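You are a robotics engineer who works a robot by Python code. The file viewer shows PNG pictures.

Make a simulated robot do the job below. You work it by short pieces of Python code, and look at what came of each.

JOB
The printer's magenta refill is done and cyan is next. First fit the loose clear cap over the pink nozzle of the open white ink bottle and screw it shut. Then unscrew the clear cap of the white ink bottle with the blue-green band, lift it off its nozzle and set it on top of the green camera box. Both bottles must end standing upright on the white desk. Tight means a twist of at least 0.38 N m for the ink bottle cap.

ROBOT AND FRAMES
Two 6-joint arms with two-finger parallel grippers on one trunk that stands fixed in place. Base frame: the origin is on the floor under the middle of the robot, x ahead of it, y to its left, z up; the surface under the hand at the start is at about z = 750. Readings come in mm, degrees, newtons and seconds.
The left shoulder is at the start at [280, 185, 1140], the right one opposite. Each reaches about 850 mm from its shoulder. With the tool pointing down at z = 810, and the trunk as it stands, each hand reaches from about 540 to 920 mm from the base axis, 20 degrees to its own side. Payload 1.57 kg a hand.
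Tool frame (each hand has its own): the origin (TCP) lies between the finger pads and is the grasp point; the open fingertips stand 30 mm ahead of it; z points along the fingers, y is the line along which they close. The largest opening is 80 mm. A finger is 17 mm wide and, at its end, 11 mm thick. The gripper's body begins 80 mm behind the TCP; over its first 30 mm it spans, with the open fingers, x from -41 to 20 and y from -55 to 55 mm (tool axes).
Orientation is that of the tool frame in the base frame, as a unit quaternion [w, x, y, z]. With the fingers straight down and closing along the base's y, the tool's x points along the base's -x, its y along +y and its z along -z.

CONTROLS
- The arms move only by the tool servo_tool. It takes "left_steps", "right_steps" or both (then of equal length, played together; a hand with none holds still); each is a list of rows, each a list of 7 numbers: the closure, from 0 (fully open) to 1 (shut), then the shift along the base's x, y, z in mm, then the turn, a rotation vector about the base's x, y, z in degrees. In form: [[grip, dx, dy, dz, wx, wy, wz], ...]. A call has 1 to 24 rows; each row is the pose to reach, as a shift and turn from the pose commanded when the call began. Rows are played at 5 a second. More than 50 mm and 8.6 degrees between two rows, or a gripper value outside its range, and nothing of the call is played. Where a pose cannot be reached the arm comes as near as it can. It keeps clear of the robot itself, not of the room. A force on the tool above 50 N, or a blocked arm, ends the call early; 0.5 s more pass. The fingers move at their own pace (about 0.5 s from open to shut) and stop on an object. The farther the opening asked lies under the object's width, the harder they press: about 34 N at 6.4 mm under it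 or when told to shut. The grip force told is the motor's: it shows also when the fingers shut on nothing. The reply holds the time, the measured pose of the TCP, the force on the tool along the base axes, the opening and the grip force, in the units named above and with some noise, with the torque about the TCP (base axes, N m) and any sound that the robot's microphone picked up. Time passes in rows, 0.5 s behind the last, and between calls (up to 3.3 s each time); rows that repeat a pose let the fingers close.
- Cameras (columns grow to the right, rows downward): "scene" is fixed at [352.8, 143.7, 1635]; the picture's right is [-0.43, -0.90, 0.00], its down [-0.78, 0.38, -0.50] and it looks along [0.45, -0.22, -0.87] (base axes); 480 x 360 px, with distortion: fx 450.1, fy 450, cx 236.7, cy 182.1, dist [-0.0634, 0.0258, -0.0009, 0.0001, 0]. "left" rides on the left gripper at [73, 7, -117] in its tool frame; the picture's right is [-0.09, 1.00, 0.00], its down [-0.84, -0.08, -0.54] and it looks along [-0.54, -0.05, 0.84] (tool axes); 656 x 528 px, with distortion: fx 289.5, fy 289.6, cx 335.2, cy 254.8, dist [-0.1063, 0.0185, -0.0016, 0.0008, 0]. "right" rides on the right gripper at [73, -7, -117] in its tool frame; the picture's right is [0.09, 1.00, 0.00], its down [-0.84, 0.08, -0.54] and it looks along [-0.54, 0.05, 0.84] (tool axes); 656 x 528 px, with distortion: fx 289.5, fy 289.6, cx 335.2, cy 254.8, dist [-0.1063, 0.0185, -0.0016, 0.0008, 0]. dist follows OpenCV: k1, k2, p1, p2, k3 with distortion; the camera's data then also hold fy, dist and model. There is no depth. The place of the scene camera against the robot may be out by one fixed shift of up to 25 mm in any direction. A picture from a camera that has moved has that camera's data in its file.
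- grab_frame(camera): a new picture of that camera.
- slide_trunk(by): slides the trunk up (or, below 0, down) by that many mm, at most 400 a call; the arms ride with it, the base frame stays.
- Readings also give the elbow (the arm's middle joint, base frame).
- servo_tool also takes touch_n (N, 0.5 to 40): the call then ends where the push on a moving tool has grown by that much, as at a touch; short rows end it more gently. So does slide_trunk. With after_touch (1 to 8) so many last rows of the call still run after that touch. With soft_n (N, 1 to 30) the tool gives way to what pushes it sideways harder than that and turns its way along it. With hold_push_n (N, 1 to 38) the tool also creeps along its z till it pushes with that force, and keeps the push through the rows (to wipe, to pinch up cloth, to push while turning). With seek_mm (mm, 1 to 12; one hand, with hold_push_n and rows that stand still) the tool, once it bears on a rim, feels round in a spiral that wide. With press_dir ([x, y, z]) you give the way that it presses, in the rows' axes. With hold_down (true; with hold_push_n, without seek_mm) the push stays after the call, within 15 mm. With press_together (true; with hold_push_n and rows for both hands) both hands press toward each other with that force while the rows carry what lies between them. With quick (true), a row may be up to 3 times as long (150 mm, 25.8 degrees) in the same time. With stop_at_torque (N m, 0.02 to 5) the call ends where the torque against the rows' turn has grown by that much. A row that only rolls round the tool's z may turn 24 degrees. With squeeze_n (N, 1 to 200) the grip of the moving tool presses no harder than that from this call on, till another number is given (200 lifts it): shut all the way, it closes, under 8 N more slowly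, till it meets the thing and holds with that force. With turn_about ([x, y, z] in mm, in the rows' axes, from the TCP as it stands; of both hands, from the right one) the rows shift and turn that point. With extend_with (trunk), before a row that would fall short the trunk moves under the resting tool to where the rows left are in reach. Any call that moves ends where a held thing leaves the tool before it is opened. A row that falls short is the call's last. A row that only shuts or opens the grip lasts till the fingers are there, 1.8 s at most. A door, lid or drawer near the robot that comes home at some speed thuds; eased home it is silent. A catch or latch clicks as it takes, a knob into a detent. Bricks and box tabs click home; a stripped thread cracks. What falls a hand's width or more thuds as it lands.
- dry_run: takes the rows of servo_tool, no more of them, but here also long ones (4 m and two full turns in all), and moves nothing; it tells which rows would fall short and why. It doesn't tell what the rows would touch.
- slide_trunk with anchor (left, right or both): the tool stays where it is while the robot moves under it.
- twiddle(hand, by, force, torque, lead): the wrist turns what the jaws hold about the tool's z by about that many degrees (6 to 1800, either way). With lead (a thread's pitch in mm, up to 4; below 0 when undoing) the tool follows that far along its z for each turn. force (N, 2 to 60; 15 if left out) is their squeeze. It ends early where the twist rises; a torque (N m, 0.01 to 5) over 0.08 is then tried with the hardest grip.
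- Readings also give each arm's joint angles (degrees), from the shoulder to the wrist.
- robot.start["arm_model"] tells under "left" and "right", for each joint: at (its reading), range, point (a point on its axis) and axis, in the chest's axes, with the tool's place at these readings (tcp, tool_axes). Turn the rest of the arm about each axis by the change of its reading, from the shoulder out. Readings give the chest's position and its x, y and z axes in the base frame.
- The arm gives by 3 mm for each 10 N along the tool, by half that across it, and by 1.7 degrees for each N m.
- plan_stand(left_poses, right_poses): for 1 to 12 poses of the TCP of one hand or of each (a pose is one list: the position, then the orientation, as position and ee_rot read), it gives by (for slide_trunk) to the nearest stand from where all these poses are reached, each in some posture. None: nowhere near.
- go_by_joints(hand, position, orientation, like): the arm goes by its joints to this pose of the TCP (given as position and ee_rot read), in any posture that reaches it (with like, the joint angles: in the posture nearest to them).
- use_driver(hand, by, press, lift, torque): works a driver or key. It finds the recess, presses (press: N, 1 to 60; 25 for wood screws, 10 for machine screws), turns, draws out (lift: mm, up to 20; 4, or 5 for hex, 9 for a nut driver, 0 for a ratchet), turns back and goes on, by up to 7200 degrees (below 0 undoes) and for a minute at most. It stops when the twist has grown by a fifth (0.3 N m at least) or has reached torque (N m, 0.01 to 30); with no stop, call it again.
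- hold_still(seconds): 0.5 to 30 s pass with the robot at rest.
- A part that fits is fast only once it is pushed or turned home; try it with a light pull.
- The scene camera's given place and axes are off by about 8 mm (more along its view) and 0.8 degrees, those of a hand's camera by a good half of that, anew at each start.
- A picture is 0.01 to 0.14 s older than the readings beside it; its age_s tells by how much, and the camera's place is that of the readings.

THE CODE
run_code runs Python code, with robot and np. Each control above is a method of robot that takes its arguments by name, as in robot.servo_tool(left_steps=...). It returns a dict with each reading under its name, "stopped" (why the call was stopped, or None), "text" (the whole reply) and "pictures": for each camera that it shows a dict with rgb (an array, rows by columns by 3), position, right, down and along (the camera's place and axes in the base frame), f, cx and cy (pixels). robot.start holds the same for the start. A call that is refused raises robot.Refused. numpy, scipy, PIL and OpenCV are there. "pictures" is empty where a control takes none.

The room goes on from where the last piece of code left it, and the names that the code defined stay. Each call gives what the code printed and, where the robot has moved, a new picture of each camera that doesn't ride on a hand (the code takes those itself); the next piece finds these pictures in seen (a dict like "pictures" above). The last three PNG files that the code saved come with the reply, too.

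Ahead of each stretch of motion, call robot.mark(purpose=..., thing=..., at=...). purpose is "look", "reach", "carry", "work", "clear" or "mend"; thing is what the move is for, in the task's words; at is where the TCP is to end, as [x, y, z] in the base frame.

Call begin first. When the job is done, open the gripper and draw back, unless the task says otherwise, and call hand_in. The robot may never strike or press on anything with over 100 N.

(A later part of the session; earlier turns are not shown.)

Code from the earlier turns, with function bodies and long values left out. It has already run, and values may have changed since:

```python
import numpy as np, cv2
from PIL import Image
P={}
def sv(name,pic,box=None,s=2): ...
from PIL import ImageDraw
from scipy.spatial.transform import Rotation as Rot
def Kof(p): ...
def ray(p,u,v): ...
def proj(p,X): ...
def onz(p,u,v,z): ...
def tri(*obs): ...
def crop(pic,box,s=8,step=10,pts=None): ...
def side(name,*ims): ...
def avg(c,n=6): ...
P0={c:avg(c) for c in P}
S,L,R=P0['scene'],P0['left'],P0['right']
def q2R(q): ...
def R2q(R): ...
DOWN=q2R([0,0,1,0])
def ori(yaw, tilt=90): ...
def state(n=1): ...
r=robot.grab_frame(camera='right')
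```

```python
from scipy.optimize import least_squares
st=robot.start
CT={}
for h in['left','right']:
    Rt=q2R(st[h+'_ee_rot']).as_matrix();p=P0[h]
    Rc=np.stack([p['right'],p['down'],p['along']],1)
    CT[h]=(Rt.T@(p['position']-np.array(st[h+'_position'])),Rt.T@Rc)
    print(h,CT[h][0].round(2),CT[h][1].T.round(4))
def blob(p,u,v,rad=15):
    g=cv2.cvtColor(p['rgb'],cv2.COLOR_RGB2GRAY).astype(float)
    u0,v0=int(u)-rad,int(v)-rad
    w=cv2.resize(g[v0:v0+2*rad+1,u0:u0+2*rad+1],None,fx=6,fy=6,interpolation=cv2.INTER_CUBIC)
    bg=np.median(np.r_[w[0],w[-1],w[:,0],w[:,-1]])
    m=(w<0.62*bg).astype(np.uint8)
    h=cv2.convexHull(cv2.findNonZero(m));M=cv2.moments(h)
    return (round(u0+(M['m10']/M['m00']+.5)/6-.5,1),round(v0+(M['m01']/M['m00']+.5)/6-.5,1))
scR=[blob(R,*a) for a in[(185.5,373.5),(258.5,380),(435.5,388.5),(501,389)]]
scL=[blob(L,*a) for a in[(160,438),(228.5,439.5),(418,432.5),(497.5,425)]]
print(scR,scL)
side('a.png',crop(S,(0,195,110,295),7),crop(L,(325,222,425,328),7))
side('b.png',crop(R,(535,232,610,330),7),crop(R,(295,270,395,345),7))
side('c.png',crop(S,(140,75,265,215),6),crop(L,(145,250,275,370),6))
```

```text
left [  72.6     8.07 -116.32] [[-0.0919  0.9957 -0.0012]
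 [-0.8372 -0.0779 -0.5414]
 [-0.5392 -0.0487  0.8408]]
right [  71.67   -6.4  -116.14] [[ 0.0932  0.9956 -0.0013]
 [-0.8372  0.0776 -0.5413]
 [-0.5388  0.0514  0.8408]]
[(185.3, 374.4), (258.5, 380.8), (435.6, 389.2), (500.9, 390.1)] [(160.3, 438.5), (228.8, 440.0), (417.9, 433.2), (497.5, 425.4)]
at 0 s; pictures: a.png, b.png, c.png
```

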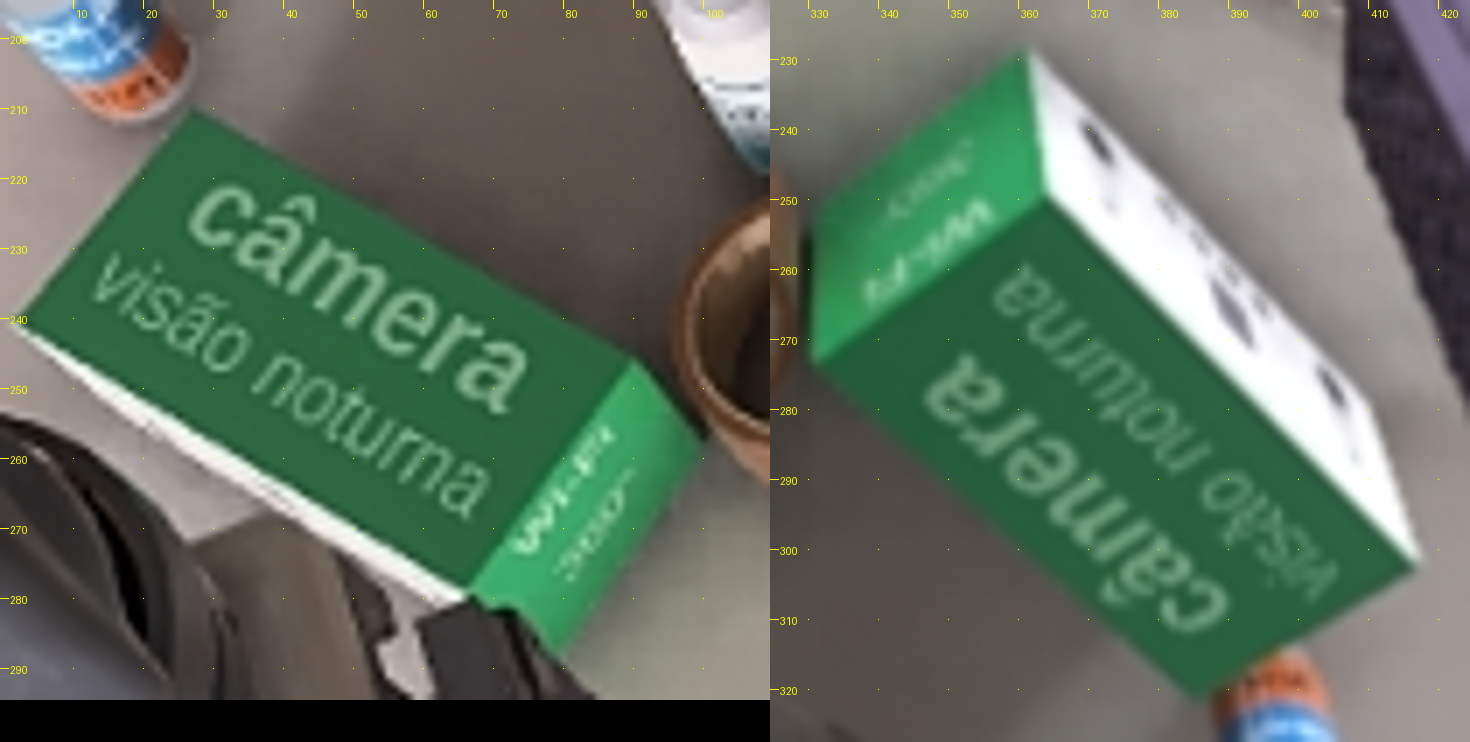

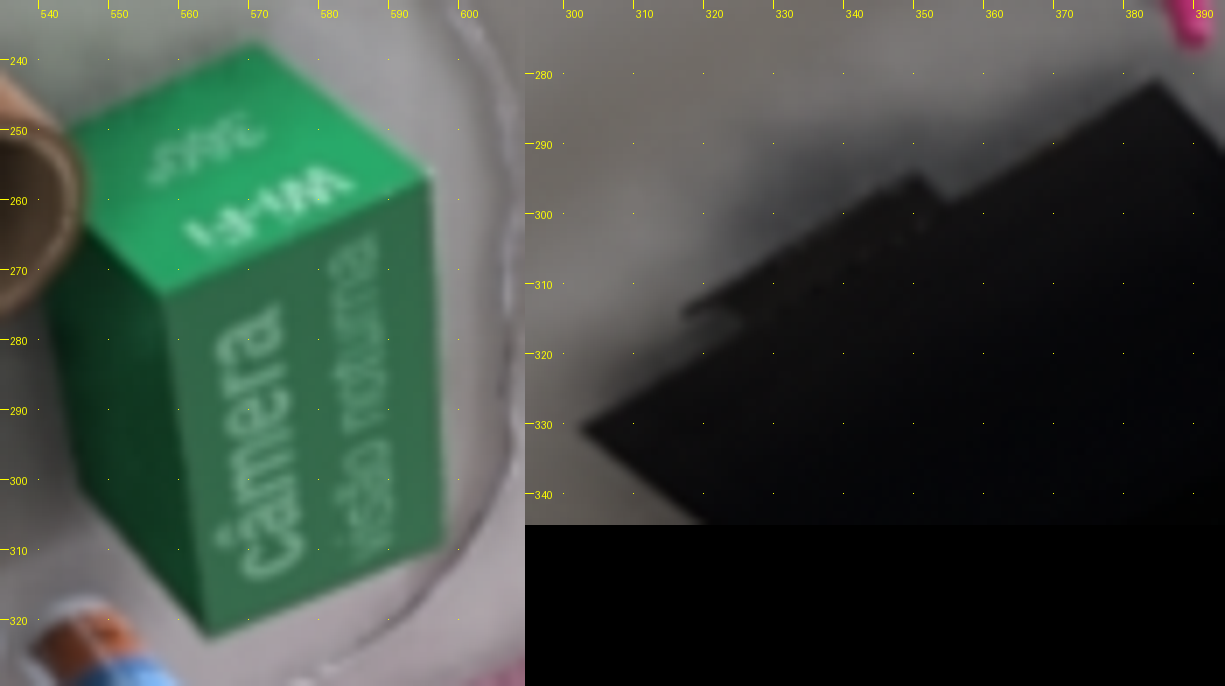

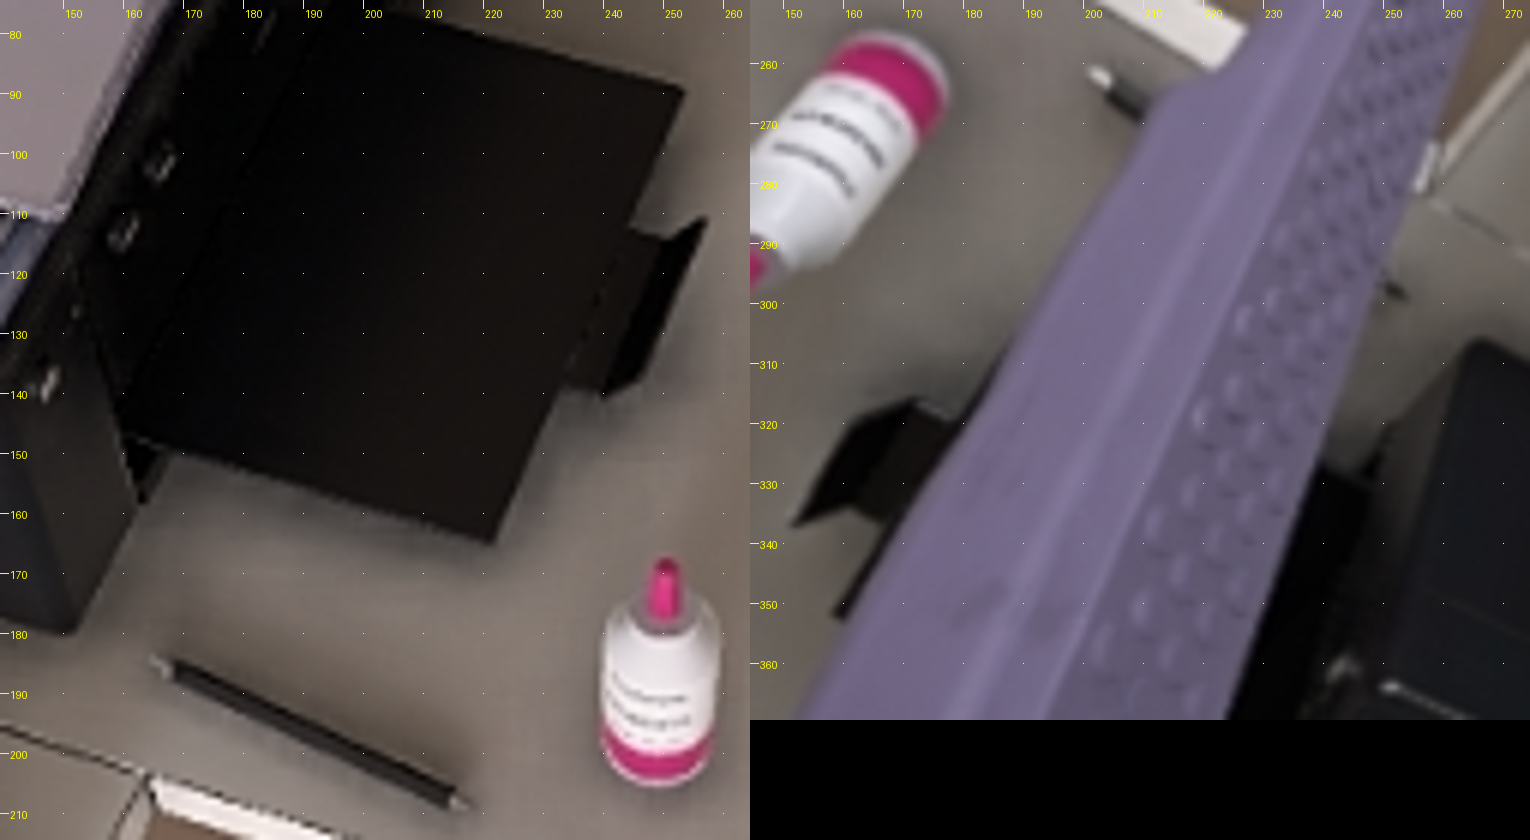

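```python
def orth(M): u,s,v=np.linalg.svd(M); return u@v
CT={'left':(np.array([72.3,7,-116.5]),orth(np.array([[-0.0925,0.9957,-0.0003],[-0.8372,-0.0778,-0.5413],[-0.539,-0.050,0.8408]]).T)),
    'right':(np.array([72.3,-7,-116.5]),orth(np.array([[0.0925,0.9957,0.0003],[-0.8372,0.0778,-0.5413],[-0.539,0.050,0.8408]]).T))}
for c in P0: P0[c]['cam']=c
def toolpic(h):
    p=dict(P0[h]);p['position']=CT[h][0];p['right'],p['down'],p['along']=CT[h][1].T;return p
def corr(p,d=None):
    if d is None:d=DEL[p['cam']]
    Rc=orth(np.stack([p['right'],p['down'],p['along']],1));q=dict(p)
    q['position']=p['position']+Rc@d[:3]
    q['right'],q['down'],q['along']=(Rc@Rot.from_rotvec(d[3:],degrees=True).as_matrix()).T
    return q
OBS={'magtip':[(S,250.5,168.7),(L,136.7,302.3),(R,390.3,275.3)],
'cytop':[(S,97.3,182.3),(L,302.3,337.3),(R,526.5,328.7)],
'tape':[(S,115.5,239.5),(L,306,267.5),(R,526.5,265)],
'b1':[(S,90,245.7),(L,330.3,273.7),(R,557.7,273.7)],
'b2':[(S,66.2,279),(L,364,248.8),(R,596.3,256.7)],
'b3':[(S,2,240.7),(L,417.7,302.5),(R,598.3,309.2)],
'b4':[(S,27,209.8),(L,385.7,321.7),(R,564.3,323.2)],
'b2b':[(L,361.3,228),(R,570.7,237)],
'tray1':[(S,221.7,165.3),(R,385,280.5)],
'tray2':[(S,253.7,89.3),(R,302,330.8),(L,158,352.3)],
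'lip':[(S,257.5,110.5),(R,316.5,314.7),(L,151,337.3)],
}
G={'right':dict(tn=[(265.5,198),(408.3,211)],tf=[(266.8,223.5),(402.5,235.5)],bn=[(196.3,333.7),(478.3,351)],fe=[(217,342.5),(449,355.5)],sc=scR),
   'left':dict(tn=[(260,224),(407.5,210)],tf=[(266.5,249),(406.5,236.5)],bn=[(186.3,385.3),(483.5,368)],fe=[(211,399),(465.5,386)],sc=scL)}
def BA(verbose=True):
    global DEL,W,GP
    names=list(OBS)
    x0=np.r_[np.zeros(18),[8.5,30,-50,20,-72,40,22,-35,-35,-35,-35],np.concatenate([tri(*OBS[n])[0] for n in names])]
    def f(x,show=False):
        D={'left':x[:6],'right':x[6:12],'scene':x[12:18]};hw,zt,zb,sx,sz,sy1,sy2=x[18:25];fe=x[25:29];r=[]
        for i,h in enumerate(['left','right']):
            p=corr(toolpic(h),D[h]);g=G[h]
            X=[[hw,-40,zt],[hw,40,zt],[-hw,-40,zt],[-hw,40,zt],[hw,-40,zb],[hw,40,zb],[-hw,-40,fe[2*i]],[-hw,40,fe[2*i+1]],[sx,-sy1,sz],[sx,-sy2,sz],[sx,sy2,sz],[sx,sy1,sz]]
            e=proj(p,X)-np.array(g['tn']+g['tf']+g['bn']+g['fe']+g['sc']);r+=list(e.ravel()/0.5)
            if show:print(h,e.round(1).tolist())
            r+=list(D[h][:3]/5)+list(D[h][3:]/0.5)
        r+=list(D['scene'][:3]/15)+list(D['scene'][3:]/0.8)+[(hw-8.5)/0.5,(zt-30)/1]
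        for i,n in enumerate(names):
            X=x[29+3*i:32+3*i];ee=[]
            for p,u,v in OBS[n]:
                e=proj(corr(p,D[p['cam']]),X)[0]-[u,v];r+=list(e/0.6);ee.append(e.round(1).tolist())
            if show:print(n,X.round(1),ee)
        return np.array(r)
    s=least_squares(f,x0,loss='soft_l1',f_scale=2);x=s.x
    if verbose:f(x,True)
    DEL={'left':x[:6],'right':x[6:12],'scene':x[12:18]};W={n:x[29+3*i:32+3*i] for i,n in enumerate(names)};GP=x[18:29]
    sd=np.sqrt(np.diag(np.linalg.inv(s.jac.T@s.jac)))
    print({k:v.round(2) for k,v in DEL.items()},GP.round(1),'sd',sd[:12].round(2),sd[29:32].round(2))
BA()
```

```text
left [[-0.1, 0.1], [-0.2, 0.5], [0.0, -0.2], [-0.1, 0.0], [-0.5, -0.3], [-0.3, 0.3], [1.1, 0.3], [0.5, -0.2], [-0.2, -0.0], [-0.1, 0.0], [0.2, -0.1], [-0.1, -0.1]]
right [[0.3, 0.0], [0.1, -0.4], [-0.2, 0.4], [-0.2, -0.2], [-0.0, -0.0], [-0.0, -0.1], [-0.2, -0.1], [0.1, -0.0], [0.0, -0.2], [0.2, 0.1], [-0.1, 0.3], [-0.1, -0.1]]
magtip [758.4 -76.2 869.7] [[-0.2, -0.0], [-0.1, -0.0], [-0.1, -0.0]]
cytop [850.2 197.6 880.6] [[-0.0, -0.0], [-0.1, -0.3], [0.0, 0.3]]
tape [769.5 209.9 790.4] [[0.4, 0.1], [0.3, 0.2], [0.1, -0.1]]
b1 [763.6 255.  821.7] [[0.2, -0.2], [0.2, -0.1], [0.1, 0.0]]
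b2 [719.9 313.7 821.8] [[-0.0, -0.1], [0.0, 0.1], [0.0, -0.2]]
b3 [846.1 406.7 821.3] [[-0.2, 0.0], [-0.2, -0.0], [-0.0, -0.0]]
b4 [890.5 347.9 820.7] [[-0.1, 0.1], [-0.1, 0.0], [-0.0, -0.0]]
b2b [721.  314.7 748.4] [[-0.0, -0.1], [-0.0, 0.1]]
tray1 [845.9 -52.6 769.6] [[0.0, 0.1], [-0.0, 0.1]]
tray2 [1008.7 -213.1  769.6] [[0.1, 0.0], [0.0, 0.3], [0.1, -0.3]]
lip [ 933.3 -183.6  789. ] [[-0.2, 0.1], [-0.1, -0.1], [-0.1, 0.2]]
{'left': array([ 1.25, -5.39,  2.99, -0.28, -0.36,  0.39]), 'right': array([-0.99,  2.52, -2.15, -0.26,  0.19, -0.08]), 'scene': array([-0.67, -0.92, 30.49, -0.52, -0.2 ,  0.04])} [  8.   29.8 -67.2  18.6 -86.6  32.9  18.1 -62.1 -62.2 -56.8 -56.3] sd [0.23 0.64 0.89 0.14 0.11 0.09 0.2  0.65 0.88 0.14 0.1  0.07] [1.48 0.89 1.87]
at 0 s; pictures: none, as the robot has not moved
```

```python
Sc,Lc,Rc_=corr(S),corr(L),corr(R)
print('nozzle base',tri((Sc,250.2,175.7),(Lc,144.3,292.5),(Rc_,387.5,265.5)))
print('mag base',tri((Sc,249,197.5),(Lc,167,264),(Rc_,380.5,237)))
print('cap top',tri((Sc,304.3,192),(Lc,102.3,253.5),(Rc_,329.3,214)))
print('cap base',tri((Sc,302.3,201.3),(Lc,113.5,242.5),(Rc_,330.3,203.6)))
print('cy tip',tri((Sc,99.2,185),(Lc,303,332),(Rc_,524,324.5)))
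def circ(c,z,r,n=40):
    a=np.linspace(0,2*np.pi,n,endpoint=False);return np.c_[c[0]+r*np.cos(a),c[1]+r*np.sin(a),np.full(n,z)]
def rings(c,zr,n=30): return np.vstack([circ(c,z,r,n) for z,r in zr])
MAG=np.array([758.4,-76.2]);CAP=np.array([703.5,-175.5]);CY=np.array([850.2,197.6])
X=np.vstack([rings(MAG,[(750,19.5),(820,19.5),(842,11),(869,4)]),rings(CAP,[(750,19),(793,16)]),rings(CY,[(750,19.5),(820,19.5),(836,19),(880,16)])])
side('a.png',crop(S,(225,155,325,220),8,pts=proj(Sc,X)),crop(S,(70,165,150,235),8,pts=proj(Sc,X)))
side('b.png',crop(L,(85,225,190,315),8,pts=proj(Lc,X)),crop(L,(275,270,345,350),8,pts=proj(Lc,X)))
side('c.png',crop(R,(310,185,410,285),8,pts=proj(Rc_,X)),crop(R,(480,260,560,345),8,pts=proj(Rc_,X)))
```

```text
nozzle base (array([758.1, -76.4, 843.8]), [0.4, 0.3, 0.1])
mag base (array([756.3, -75.8, 755.9]), [1.2, 1.5, 0.9])
cap top (array([ 703.5, -176.1,  786.3]), [0.2, 0.1, 0.2])
cap base (array([ 700.5, -175. ,  750.2]), [0.3, 0.2, 0.1])
cy tip (array([849.5, 197.6, 870.2]), [0.8, 0.5, 0.3])
at 0 s; pictures: a.png, b.png, c.png
```

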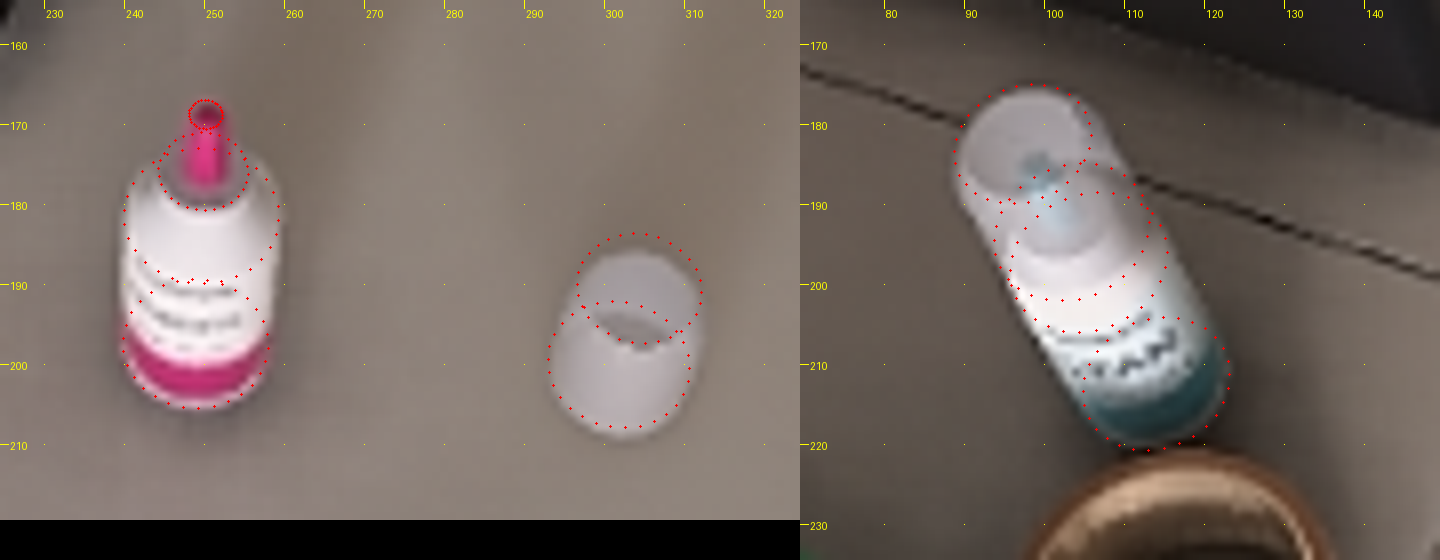

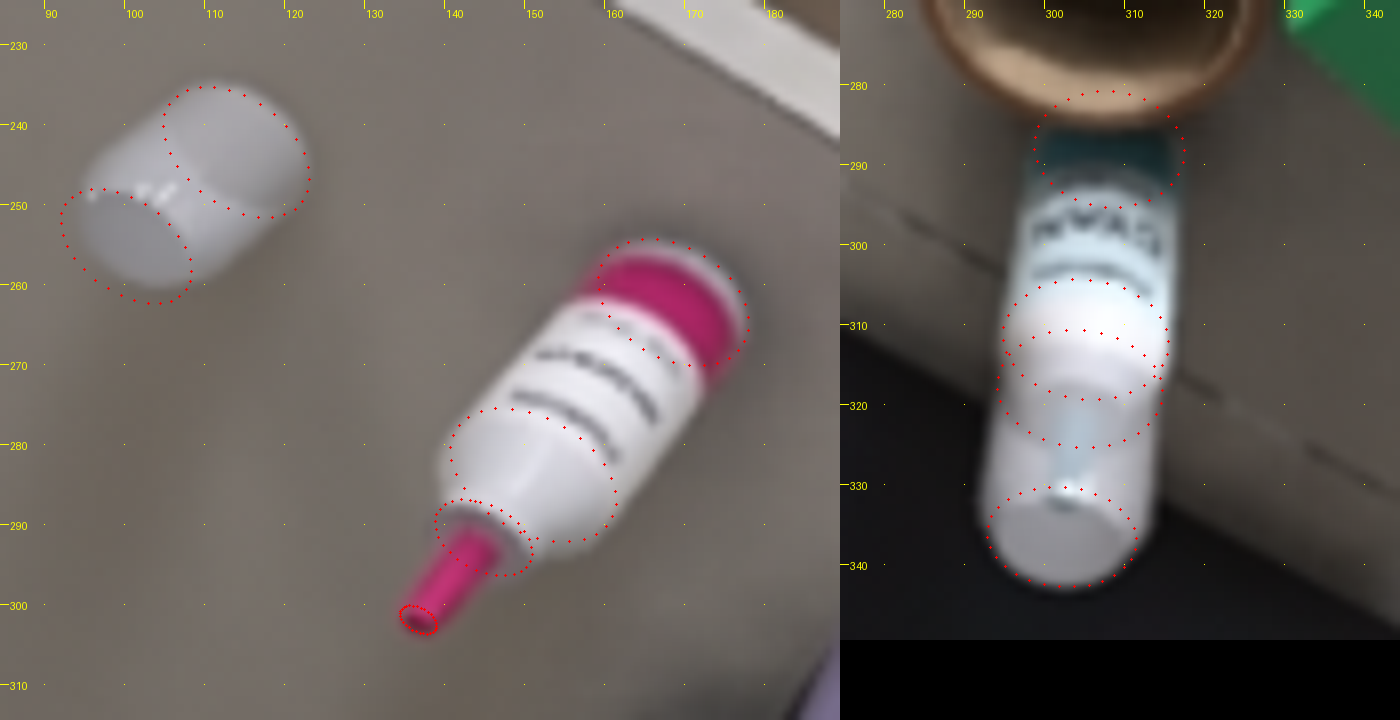

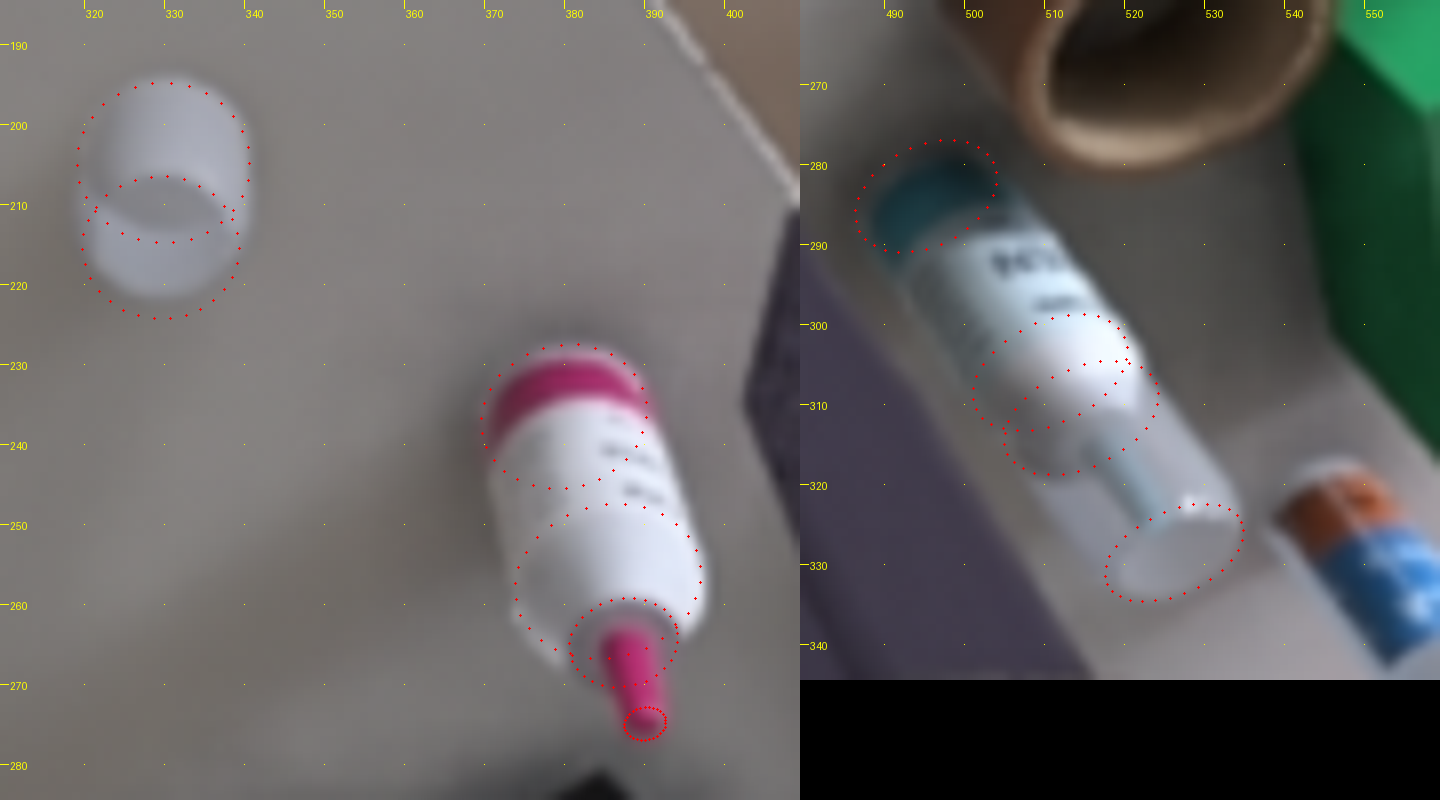

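```python
CAP=np.array([701,-175.5])
for n,u,v in [('desk1',165,204),('desk2',470,301),('desk3',93,358),('printer corner',152,180),('printer c2',49,148)]:
    print(n,onz(Sc,u,v,750).round())
print('folder corner',tri((Sc,136,137),(Lc,247.5,374)))
def ps(h,p,o): return robot.plan_stand(**{h+'_poses':[list(map(float,p))+R2q(o)]})['text']
for h,p,o in [('left',[758,-76,792],(-45,20)),('left',[705,-23,818],(-45,20)),('left',[850,198,876],(0,)),('left',[850,198,940],(0,)),('left',[805,331,858],(0,)),('left',[805,331,930],(0,)),('right',[701,-175,786],(100,)),('right',[758,-76,930],(170,)),('right',[850,198,797],(52,25))]:
    print(h,p,o,ps(h,p,ori(*o)))
LAST=robot.start
def pose(h,r=None):
    r=r or LAST; return np.array(r[h+'_position'],float),q2R(r[h+'_ee_rot'])
def mk(h,poses,base=None):
    p0,R0=base or pose(h)
    return [[float(g)]+[float(a) for a in np.array(p)-p0]+[float(a) for a in (R*R0.inv()).as_rotvec(degrees=True)] for g,p,R in poses]
def ease(n,a=0.25):
    t=(np.arange(n)+.5)/n;v=np.minimum(1,np.minimum(t,1-t)/a+0.15);return np.cumsum(v)/v.sum()
def bez(pts,s):
    pts=[np.array(p,float) for p in pts]
    while len(pts)>1: pts=[a*(1-s)+b*s for a,b in zip(pts,pts[1:])]
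    return pts[0]
def chk(rows):
    a=np.array([[0]*7]+rows,float);dp=np.linalg.norm(np.diff(a[:,1:4],axis=0),axis=1).max()
    Rs=Rot.from_rotvec(a[:,4:],degrees=True);return round(dp,1),round(np.degrees((Rs[1:]*Rs[:-1].inv()).magnitude().max()),1)
OL=ori(-45,20);zl=OL.as_matrix()[:,2]
GL=np.r_[MAG,790];PL=GL-80*zl
n=18
pl,_=pose('left');pr,_=pose('right')
Lr=mk('left',[(0,bez([pl,PL-90*zl+[0,0,20],PL],s),ori(-45*s,90-70*s)) for s in ease(n)])
PRr=np.r_[CAP,855]
Rr=mk('right',[(0.0,bez([pr,PRr+[0,0,110],PRr],s),ori(110*s)) for s in ease(n)])
print(chk(Lr),chk(Rr))
print(robot.dry_run(left_steps=Lr,right_steps=Rr)['text'])
```

```text
desk1 [822.  92. 750.]
desk2 [ 370. -361.  750.]
desk3 [586. 326. 750.]
printer corner [890.  97. 750.]
printer c2 [1074.  284.  750.]
folder corner (array([882.8, 101. , 926.3]), [1.2, 1.2])
left [758, -76, 792] (-45, 20) by: 0.0
left [705, -23, 818] (-45, 20) by: 0.0
left [850, 198, 876] (0,) by: 0.0
left [850, 198, 940] (0,) by: 0.0
left [805, 331, 858] (0,) by: 0.0
left [805, 331, 930] (0,) by: 0.0
right [701, -175, 786] (100,) by: 0.0
right [758, -76, 930] (170,) by: 0.0
right [850, 198, 797] (52, 25) by: -200.0
(np.float64(41.2), np.float64(5.6)) (np.float64(23.1), np.float64(7.5))
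left hand would fall short: row 6, 7, 8, 9, 10, 11, 12, 13, 14, 15, 16, 17, 18 (row 6: joint 3 at its end (1 is at the shoulder); short by 6.0 mm and 1.0 degrees; another posture of the arm reaches the last pose; with extend_with the robot looks for a place from which the rows are in reach)
at 0 s; pictures: scene
```

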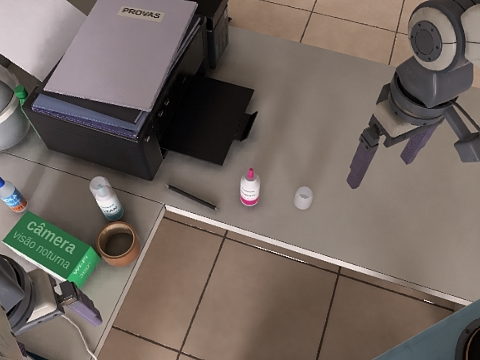

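```python
AM=robot.start['arm_model']
def fk(h,q,chest=None,pts=False):
    m=AM[h];chest=np.array(LAST['chest position'] if chest is None else chest,float)
    Rm=np.eye(3);t=np.zeros(3);P=[]
    for i in range(7):
        a=np.array(m['axis'][i],float);p=np.array(m['point'][i]);P.append(Rm@p+t+chest)
        if np.linalg.norm(a)<.5: continue
        Ri=Rot.from_rotvec(a/np.linalg.norm(a)*(q[i]-m['at'][i]),degrees=True).as_matrix()
        t=t+Rm@(p-Ri@p);Rm=Rm@Ri
    X=Rm@np.array(m['tcp'])+t+chest;O=Rot.from_matrix(Rm@np.array(m['tool_axes']).T)
    return (X,O,np.array(P)) if pts else (X,O)
IDX=[0,1,3,4,5,6]
def ik(h,p,O,q0,chest=None):
    rg=np.array(AM[h]['range'])[IDX];q=np.array(q0,float)
    def f(x):
        q[IDX]=x;X,R_=fk(h,q,chest);return np.r_[X-p,3*(R_*O.inv()).as_rotvec(degrees=True)]
    s=least_squares(f,np.clip(np.array(q0,float)[IDX],rg[:,0]+.1,rg[:,1]-.1),bounds=(rg[:,0],rg[:,1]));q[IDX]=s.x
    return q.round(1),round(float(np.linalg.norm(s.fun)),1)
ql0=np.array(LAST['left_joint angles']);qr0=np.array(LAST['right_joint angles'])
for dz in[0,-100,-200]:
    ch=np.array(LAST['chest position'])+[0,0,dz];print(dz)
    for h,p,o,q0 in [('left',GL,(-45,20),[-20,80,0,90,0,-60,0]),('left',PL,(-45,20),[-20,80,0,90,0,-60,0]),('left',[850,198,876],(0,),ql0),('left',[850,198,950],(0,),ql0),('left',[805,331,930],(0,),ql0),('right',[701,-175,786],(110,),[0,60,0,90,0,30,-100]),('right',[758,-76,930],(170,),[0,60,0,90,0,30,-150]),('right',[850,198,797],(52,25),[-20,80,0,60,0,-40,0]),('right',[805,141,831],(52,25),[-20,80,0,60,0,-40,0])]:
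        print(h,np.round(p),o,ik(h,np.array(p,float),ori(*o),q0,ch))
```

```text
0
left [758. -76. 790.] (-45, 20) (array([-18.8,  80.1,   0. , 103.7, -25.6, -73.4,  -1.7]), 0.0)
left [705. -23. 817.] (-45, 20) (array([-12. ,  75.9,   0. , 120.2, -31. , -83.7,  -8.7]), 0.0)
left [850 198 876] (0,) (array([ 1.3, 65.1,  0. , 61.2, -0. , 53.8, -1.3]), 0.0)
left [850 198 950] (0,) (array([ 1.3, 57.6,  0. , 61.2, -0. , 61.2, -1.3]), 0.0)
left [805 331 930] (0,) (array([ 15.6,  54.6,   0. ,  71.9,  -0. ,  53.5, -15.6]), 0.0)
right [ 701 -175  786] (110,) (array([  -1.4,   58.7,    0. ,  103.9,    0. ,   17.3, -108.6]), 0.0)
right [758 -76 930] (170,) (array([ -12.9,   46.2,    0. ,   90. ,    0. ,   43.9, -157.1]), 0.0)
right [850 198 797] (52, 25) (array([-26.6,  84.5,   0. ,  68.2, -36.1, -41.3,  17.4]), 0.0)
right [805 141 831] (52, 25) (array([-22.5,  73.1,   0. ,  92.5, -34. , -52.8,   8.8]), 0.0)
-100
left [758. -76. 790.] (-45, 20) (array([-18.8,  62.6,   0. , 116.9, -26.3, -69.5,   0.2]), 0.0)
left [705. -23. 817.] (-45, 20) (array([-12. ,  57. ,   0. , 132.7, -31.5, -78.2,  -5.4]), 0.0)
left [850 198 876] (0,) (array([ 1.3, 55.5,  0. , 60.1, -0. , 64.4, -1.3]), 0.0)
left [850 198 950] (0,) (array([ 1.3, 51.2,  0. , 53.9, -0. , 74.9, -1.3]), 0.0)
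left [805 331 930] (0,) (array([ 15.6,  46.4,   0. ,  67.2,  -0. ,  66.4, -15.6]), 0.0)
right [ 701 -175  786] (110,) (array([  -1.4,   43.6,    0. ,  108.5,    0. ,   27.9, -108.6]), 0.0)
right [758 -76 930] (170,) (array([ -12.9,   36.5,    0. ,   85.9,    0. ,   57.6, -157.1]), 0.0)
right [850 198 797] (52, 25) (array([-26.6,  68.4,   0. ,  81.3, -38.1, -39. ,  20. ]), 0.0)
right [805 141 831] (52, 25) (array([-22.5,  57.2,   0. , 102.2, -37.1, -47.7,  13.5]), 0.0)
-200
left [758. -76. 790.] (-45, 20) (array([-18.8,  44.8,   0. , 124.4, -28.5, -60.4,   5.5]), 0.0)
left [705. -23. 817.] (-45, 20) (array([-12. ,  36.3,   0. , 139.3, -33.9, -66.3,   2.6]), 0.0)
left [850 198 876] (0,) (array([ 1.3, 50.5,  0. , 50.2, -0. , 79.3, -1.3]), 0.0)
left [850 198 950] (0,) (array([ 1.3, 52.7,  0. , 31.3, -0. , 96. , -1.3]), 0.0)
left [805 331 930] (0,) (array([ 15.6,  43.1,   0. ,  53.7,  -0. ,  83.2, -15.6]), 0.0)
right [ 701 -175  786] (110,) (array([  -1.4,   30.6,    0. ,  107.2,    0. ,   42.2, -108.6]), 0.0)
right [758 -76 930] (170,) (array([ -12.9,   30.9,    0. ,   75.2,    0. ,   73.9, -157.1]), 0.0)
right [850 198 797] (52, 25) (array([-26.6,  54.6,   0. ,  87.3, -45.3, -33.1,  28.9]), 0.0)
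right [805 141 831] (52, 25) (array([-22.5,  42.6,   0. , 105.8, -44.6, -39.4,  23.9]), 0.0)
at 0 s; pictures: none, as the robot has not moved
```

```python
def jpath(h,p1,O1,qseed,ss,g=0,bump=None,q0=None,base=None):
    q0=np.array(LAST[h+'_joint angles'] if q0 is None else q0,float);q1,e=ik(h,p1,O1,qseed)
    p0,O0=base or pose(h);e0=p0-fk(h,q0)[0];e1=p1-fk(h,q1)[0];out=[]
    for s in ss:
        q=q0+(q1-q0)*s
        if bump is not None:q=q+np.array(bump)*4*s*(1-s)
        X,O=fk(h,q);out.append((g,X+e0*(1-s)+e1*s,O))
    out[-1]=(g,np.array(p1,float),O1);return out
def show(ps_):
    for g,p,O in ps_:
        z=O.as_matrix()[:,2];print(round(g,2),np.round(p),z.round(2),'cam',np.round(p+O.apply([73,0,-117])))
n=18
lp=jpath('left',PL,OL,[-12,76,0,120,-31,-84,-9],ease(n));show(lp)
Lr=mk('left',lp);print(chk(Lr))
print(robot.dry_run(left_steps=Lr,right_steps=Rr)['text'])
```

```text
0 [ 557.  286. 1097.] [ 0.02  0.01 -1.  ] cam [ 482.  285. 1213.]
0 [ 574.  289. 1086.] [ 0.05  0.04 -1.  ] cam [ 495.  287. 1199.]
0 [ 599.  291. 1069.] [ 0.1   0.07 -0.99] cam [ 515.  289. 1178.]
0 [ 631.  290. 1046.] [ 0.17  0.09 -0.98] cam [ 539.  289. 1149.]
0 [ 663.  284. 1022.] [ 0.25  0.11 -0.96] cam [ 564.  286. 1118.]
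0 [693. 272. 998.] [ 0.33  0.1  -0.94] cam [ 587.  280. 1086.]
0 [720. 254. 974.] [ 0.41  0.08 -0.91] cam [ 608.  270. 1054.]
0 [742. 232. 951.] [ 0.49  0.03 -0.87] cam [ 627.  256. 1021.]
0 [760. 205. 928.] [ 0.55 -0.03 -0.83] cam [641. 240. 989.]
0 [772. 174. 907.] [ 0.61 -0.1  -0.79] cam [652. 221. 957.]
0 [777. 141. 887.] [ 0.65 -0.19 -0.74] cam [658. 199. 926.]
0 [777. 107. 868.] [ 0.68 -0.28 -0.68] cam [660. 175. 896.]
0 [770.  73. 852.] [ 0.69 -0.38 -0.61] cam [657. 151. 868.]
0 [757.  41. 839.] [ 0.7  -0.47 -0.54] cam [648. 127. 841.]
0 [740.  13. 829.] [ 0.69 -0.55 -0.47] cam [636. 104. 819.]
0 [724.  -6. 822.] [ 0.68 -0.61 -0.41] cam [625.  88. 804.]
0 [712. -17. 819.] [ 0.67 -0.65 -0.37] cam [615.  78. 794.]
0 [705. -23. 817.] [ 0.66 -0.66 -0.34] cam [610.  72. 789.]
(np.float64(41.1), np.float64(6.8))
every row is in reach
at 0 s; pictures: scene
```

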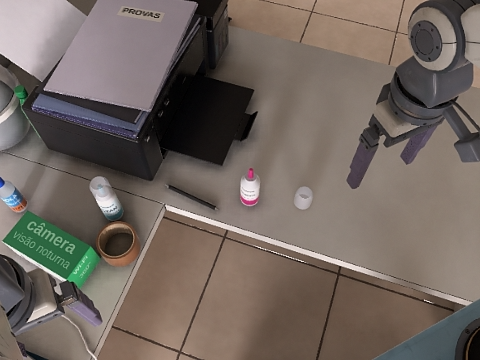

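```python
lp=jpath('left',PL,OL,[-12,76,0,120,-31,-84,-9],ease(n),bump=[-5,-2,0,19,0,-8,0]);show(lp)
Lr=mk('left',lp);print(chk(Lr))
print(robot.dry_run(left_steps=Lr,right_steps=Rr)['text'])
```

```text
0 [ 552.  282. 1092.] [ 0.01  0.01 -1.  ] cam [ 478.  282. 1209.]
0 [ 558.  278. 1072.] [ 0.02  0.03 -1.  ] cam [ 483.  279. 1187.]
0 [ 568.  271. 1044.] [ 0.05  0.05 -1.  ] cam [ 489.  274. 1158.]
0 [ 579.  260. 1012.] [ 0.1   0.06 -0.99] cam [ 496.  266. 1122.]
0 [590. 244. 981.] [ 0.15  0.06 -0.99] cam [ 503.  256. 1087.]
0 [602. 226. 954.] [ 0.22  0.04 -0.98] cam [ 509.  245. 1054.]
0 [613. 205. 931.] [ 0.28  0.01 -0.96] cam [ 516.  233. 1025.]
0 [625. 182. 911.] [ 0.34 -0.04 -0.94] cam [524. 220. 997.]
0 [637. 156. 893.] [ 0.4  -0.11 -0.91] cam [533. 205. 970.]
0 [648. 130. 878.] [ 0.46 -0.18 -0.87] cam [542. 189. 944.]
0 [659. 103. 865.] [ 0.51 -0.26 -0.82] cam [553. 172. 919.]
0 [670.  76. 853.] [ 0.55 -0.35 -0.76] cam [563. 153. 894.]
0 [680.  50. 843.] [ 0.59 -0.43 -0.68] cam [574. 134. 870.]
0 [689.  25. 834.] [ 0.62 -0.51 -0.6 ] cam [585. 116. 846.]
0 [696.   5. 827.] [ 0.64 -0.58 -0.5 ] cam [595.  98. 823.]
0 [701. -10. 822.] [ 0.66 -0.62 -0.43] cam [602.  85. 806.]
0 [704. -19. 819.] [ 0.66 -0.65 -0.37] cam [607.  77. 795.]
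0 [705. -23. 817.] [ 0.66 -0.66 -0.34] cam [610.  72. 789.]
(np.float64(36.4), np.float64(7.0))
every row is in reach
at 0 s; pictures: scene
```

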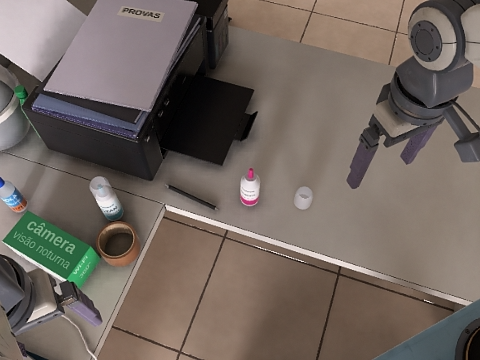

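```python
CMD={h:pose(h) for h in['left','right']}
def go(left=None,right=None,quiet=False,**kw):
    global LAST
    a={}
    for h,p in(('left',left),('right',right)):
        if p: a[h+'_steps']=mk(h,p,CMD[h])
    r=robot.servo_tool(**a,**kw);LAST=r
    for h,p in(('left',left),('right',right)):
        if p: CMD[h]=(np.array(p[-1][1],float),p[-1][2]) if not(r['stopped'] or 'hold_push_n' in kw or 'soft_n' in kw) else pose(h)
    if not quiet: print(r['text'])
    return r
def dry(left=None,right=None):
    a={}
    for h,p in(('left',left),('right',right)):
        if p: a[h+'_steps']=mk(h,p,CMD[h]);print(h,chk(a[h+'_steps']))
    print(robot.dry_run(**a)['text'])
def shot(c,n=5):
    p=avg(c,n);p['cam']=c;return p
rp=[(0.15*s,bez([pr,PRr+[0,0,110],PRr],s),ori(110*s)) for s in ease(n)]
robot.mark(purpose='reach',thing='loose clear cap (right hand) and open white ink bottle (left hand)',at=[701,-175.5,787])
r=go(lp,rp)
L1,R1=shot('left'),shot('right')
sv('l.png',L1);sv('r.png',R1)
```

```text
time: 4.2
left_position: [704.2, -20.4, 815.6]
left_ee_rot: [0.531, 0.314, 0.756, -0.221]
left_wrist_force: [-0.3, 0.1, -0.9]
left_moment: [0.01, 0.02, -0.01]
left_finger_gap: 80.1
left_grasp_force: 0.1
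left_joint angles: [-11.4, 76.4, 0.0, 119.8, -31.6, -83.7, -8.9]
left_elbow: [597.6, 119.8, 1183.3]
right_position: [700.0, -174.8, 854.2]
right_ee_rot: [0.001, 0.819, -0.573, -0.001]
right_wrist_force: [1.5, 0.7, 0.0]
right_moment: [-0.02, 0.02, 0.0]
right_finger_gap: 67.8
right_grasp_force: 0.1
right_joint angles: [-1.4, 48.6, 0.0, 107.4, -0.2, 24.1, -108.4]
right_elbow: [549.0, -178.7, 1332.1]
left joints allow a turn about the tool's z of: [160.0, -180.0]
right joints allow a turn about the tool's z of: [280.0, -60.0]
trunk travel left (down, up): [-735.0, 255.0]
chest position: [281.2, 0.0, 1138.2]
chest axes: [[1.0, 0.0, -0.0001], [0.0, 1.0, 0.0], [0.0001, 0.0, 1.0]]
at 4 s; pictures: scene, l.png, r.png
```

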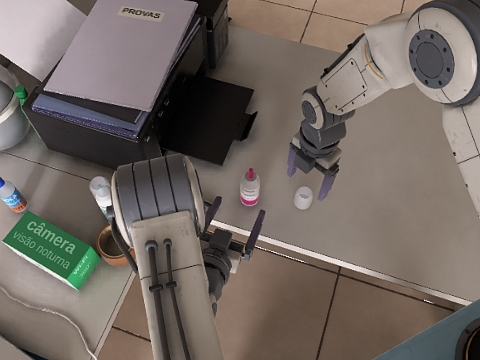

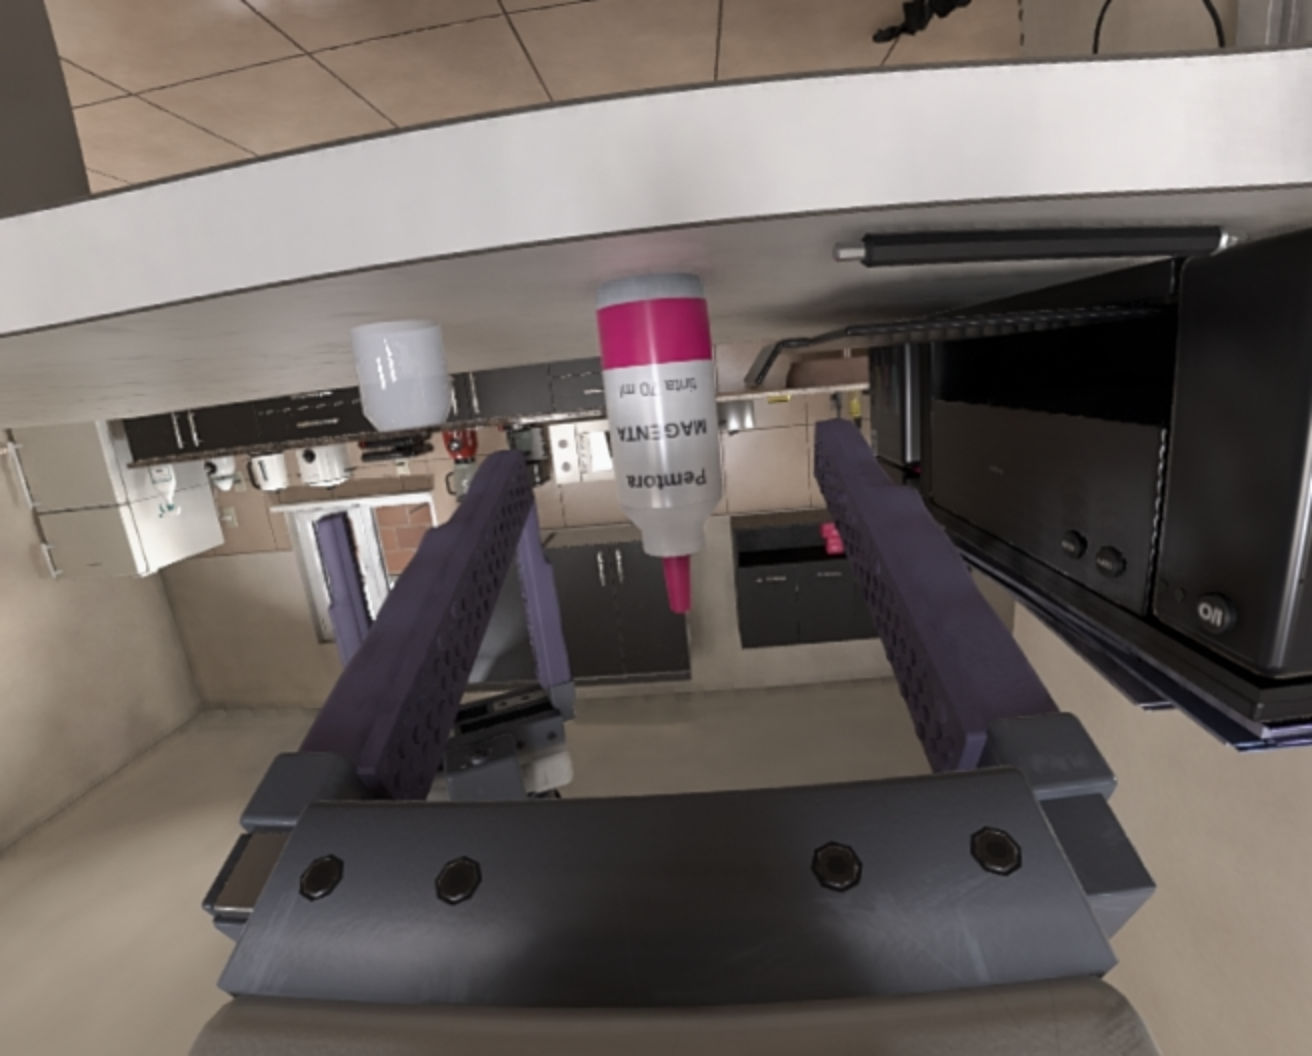

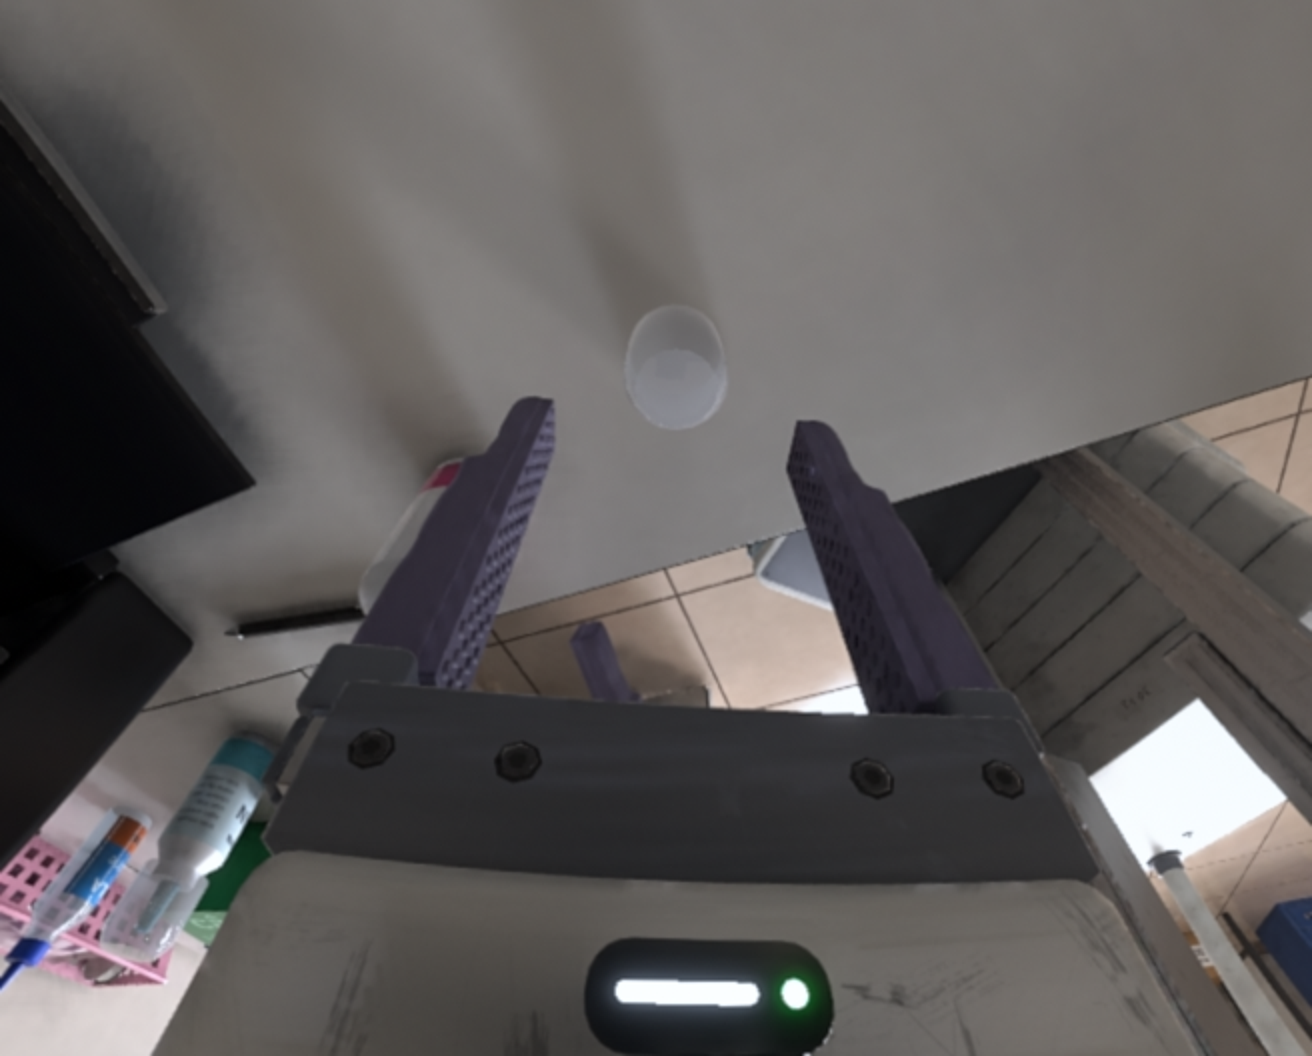

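```python
L1,R1=shot('left'),shot('right')
def tcp_of(p):
    h=p['cam'];Rc=orth(np.stack([p['right'],p['down'],p['along']],1));Rt=Rc@CT[h][1].T
    return p['position']-Rt@CT[h][0],Rot.from_matrix(Rt)
print(tcp_of(L1)[0],CMD['left'][0],tcp_of(R1)[0],CMD['right'][0])
X=np.vstack([rings(MAG,[(750,19.5),(825,19.5),(842,11),(869.7,4)]),rings(CAP,[(750,18.5),(790,15)]),rings(CY,[(750,19.5),(825,19.5),(840,18.5),(880,15)]),[W['tray1']]])
side('a.png',crop(L1,(165,150,240,225),8,pts=proj(corr(L1),X)),crop(R1,(300,142,375,225),8,pts=proj(corr(R1),X)))
side('b.png',crop(L1,(285,125,375,315),6,pts=proj(corr(L1),X)),crop(R1,(40,355,150,490),8,pts=proj(corr(R1),X)))
print(proj(corr(R1),W['tray1']))
```

```text
[703.95865382 -20.35348026 815.80593308] [705.24295805 -23.04295805 817.36161147] [ 701.02625524 -175.02557696  854.24903174] [ 701.  -175.5  855. ]
[[124.18327455 242.41319491]]
at 4 s; pictures: a.png, b.png
```

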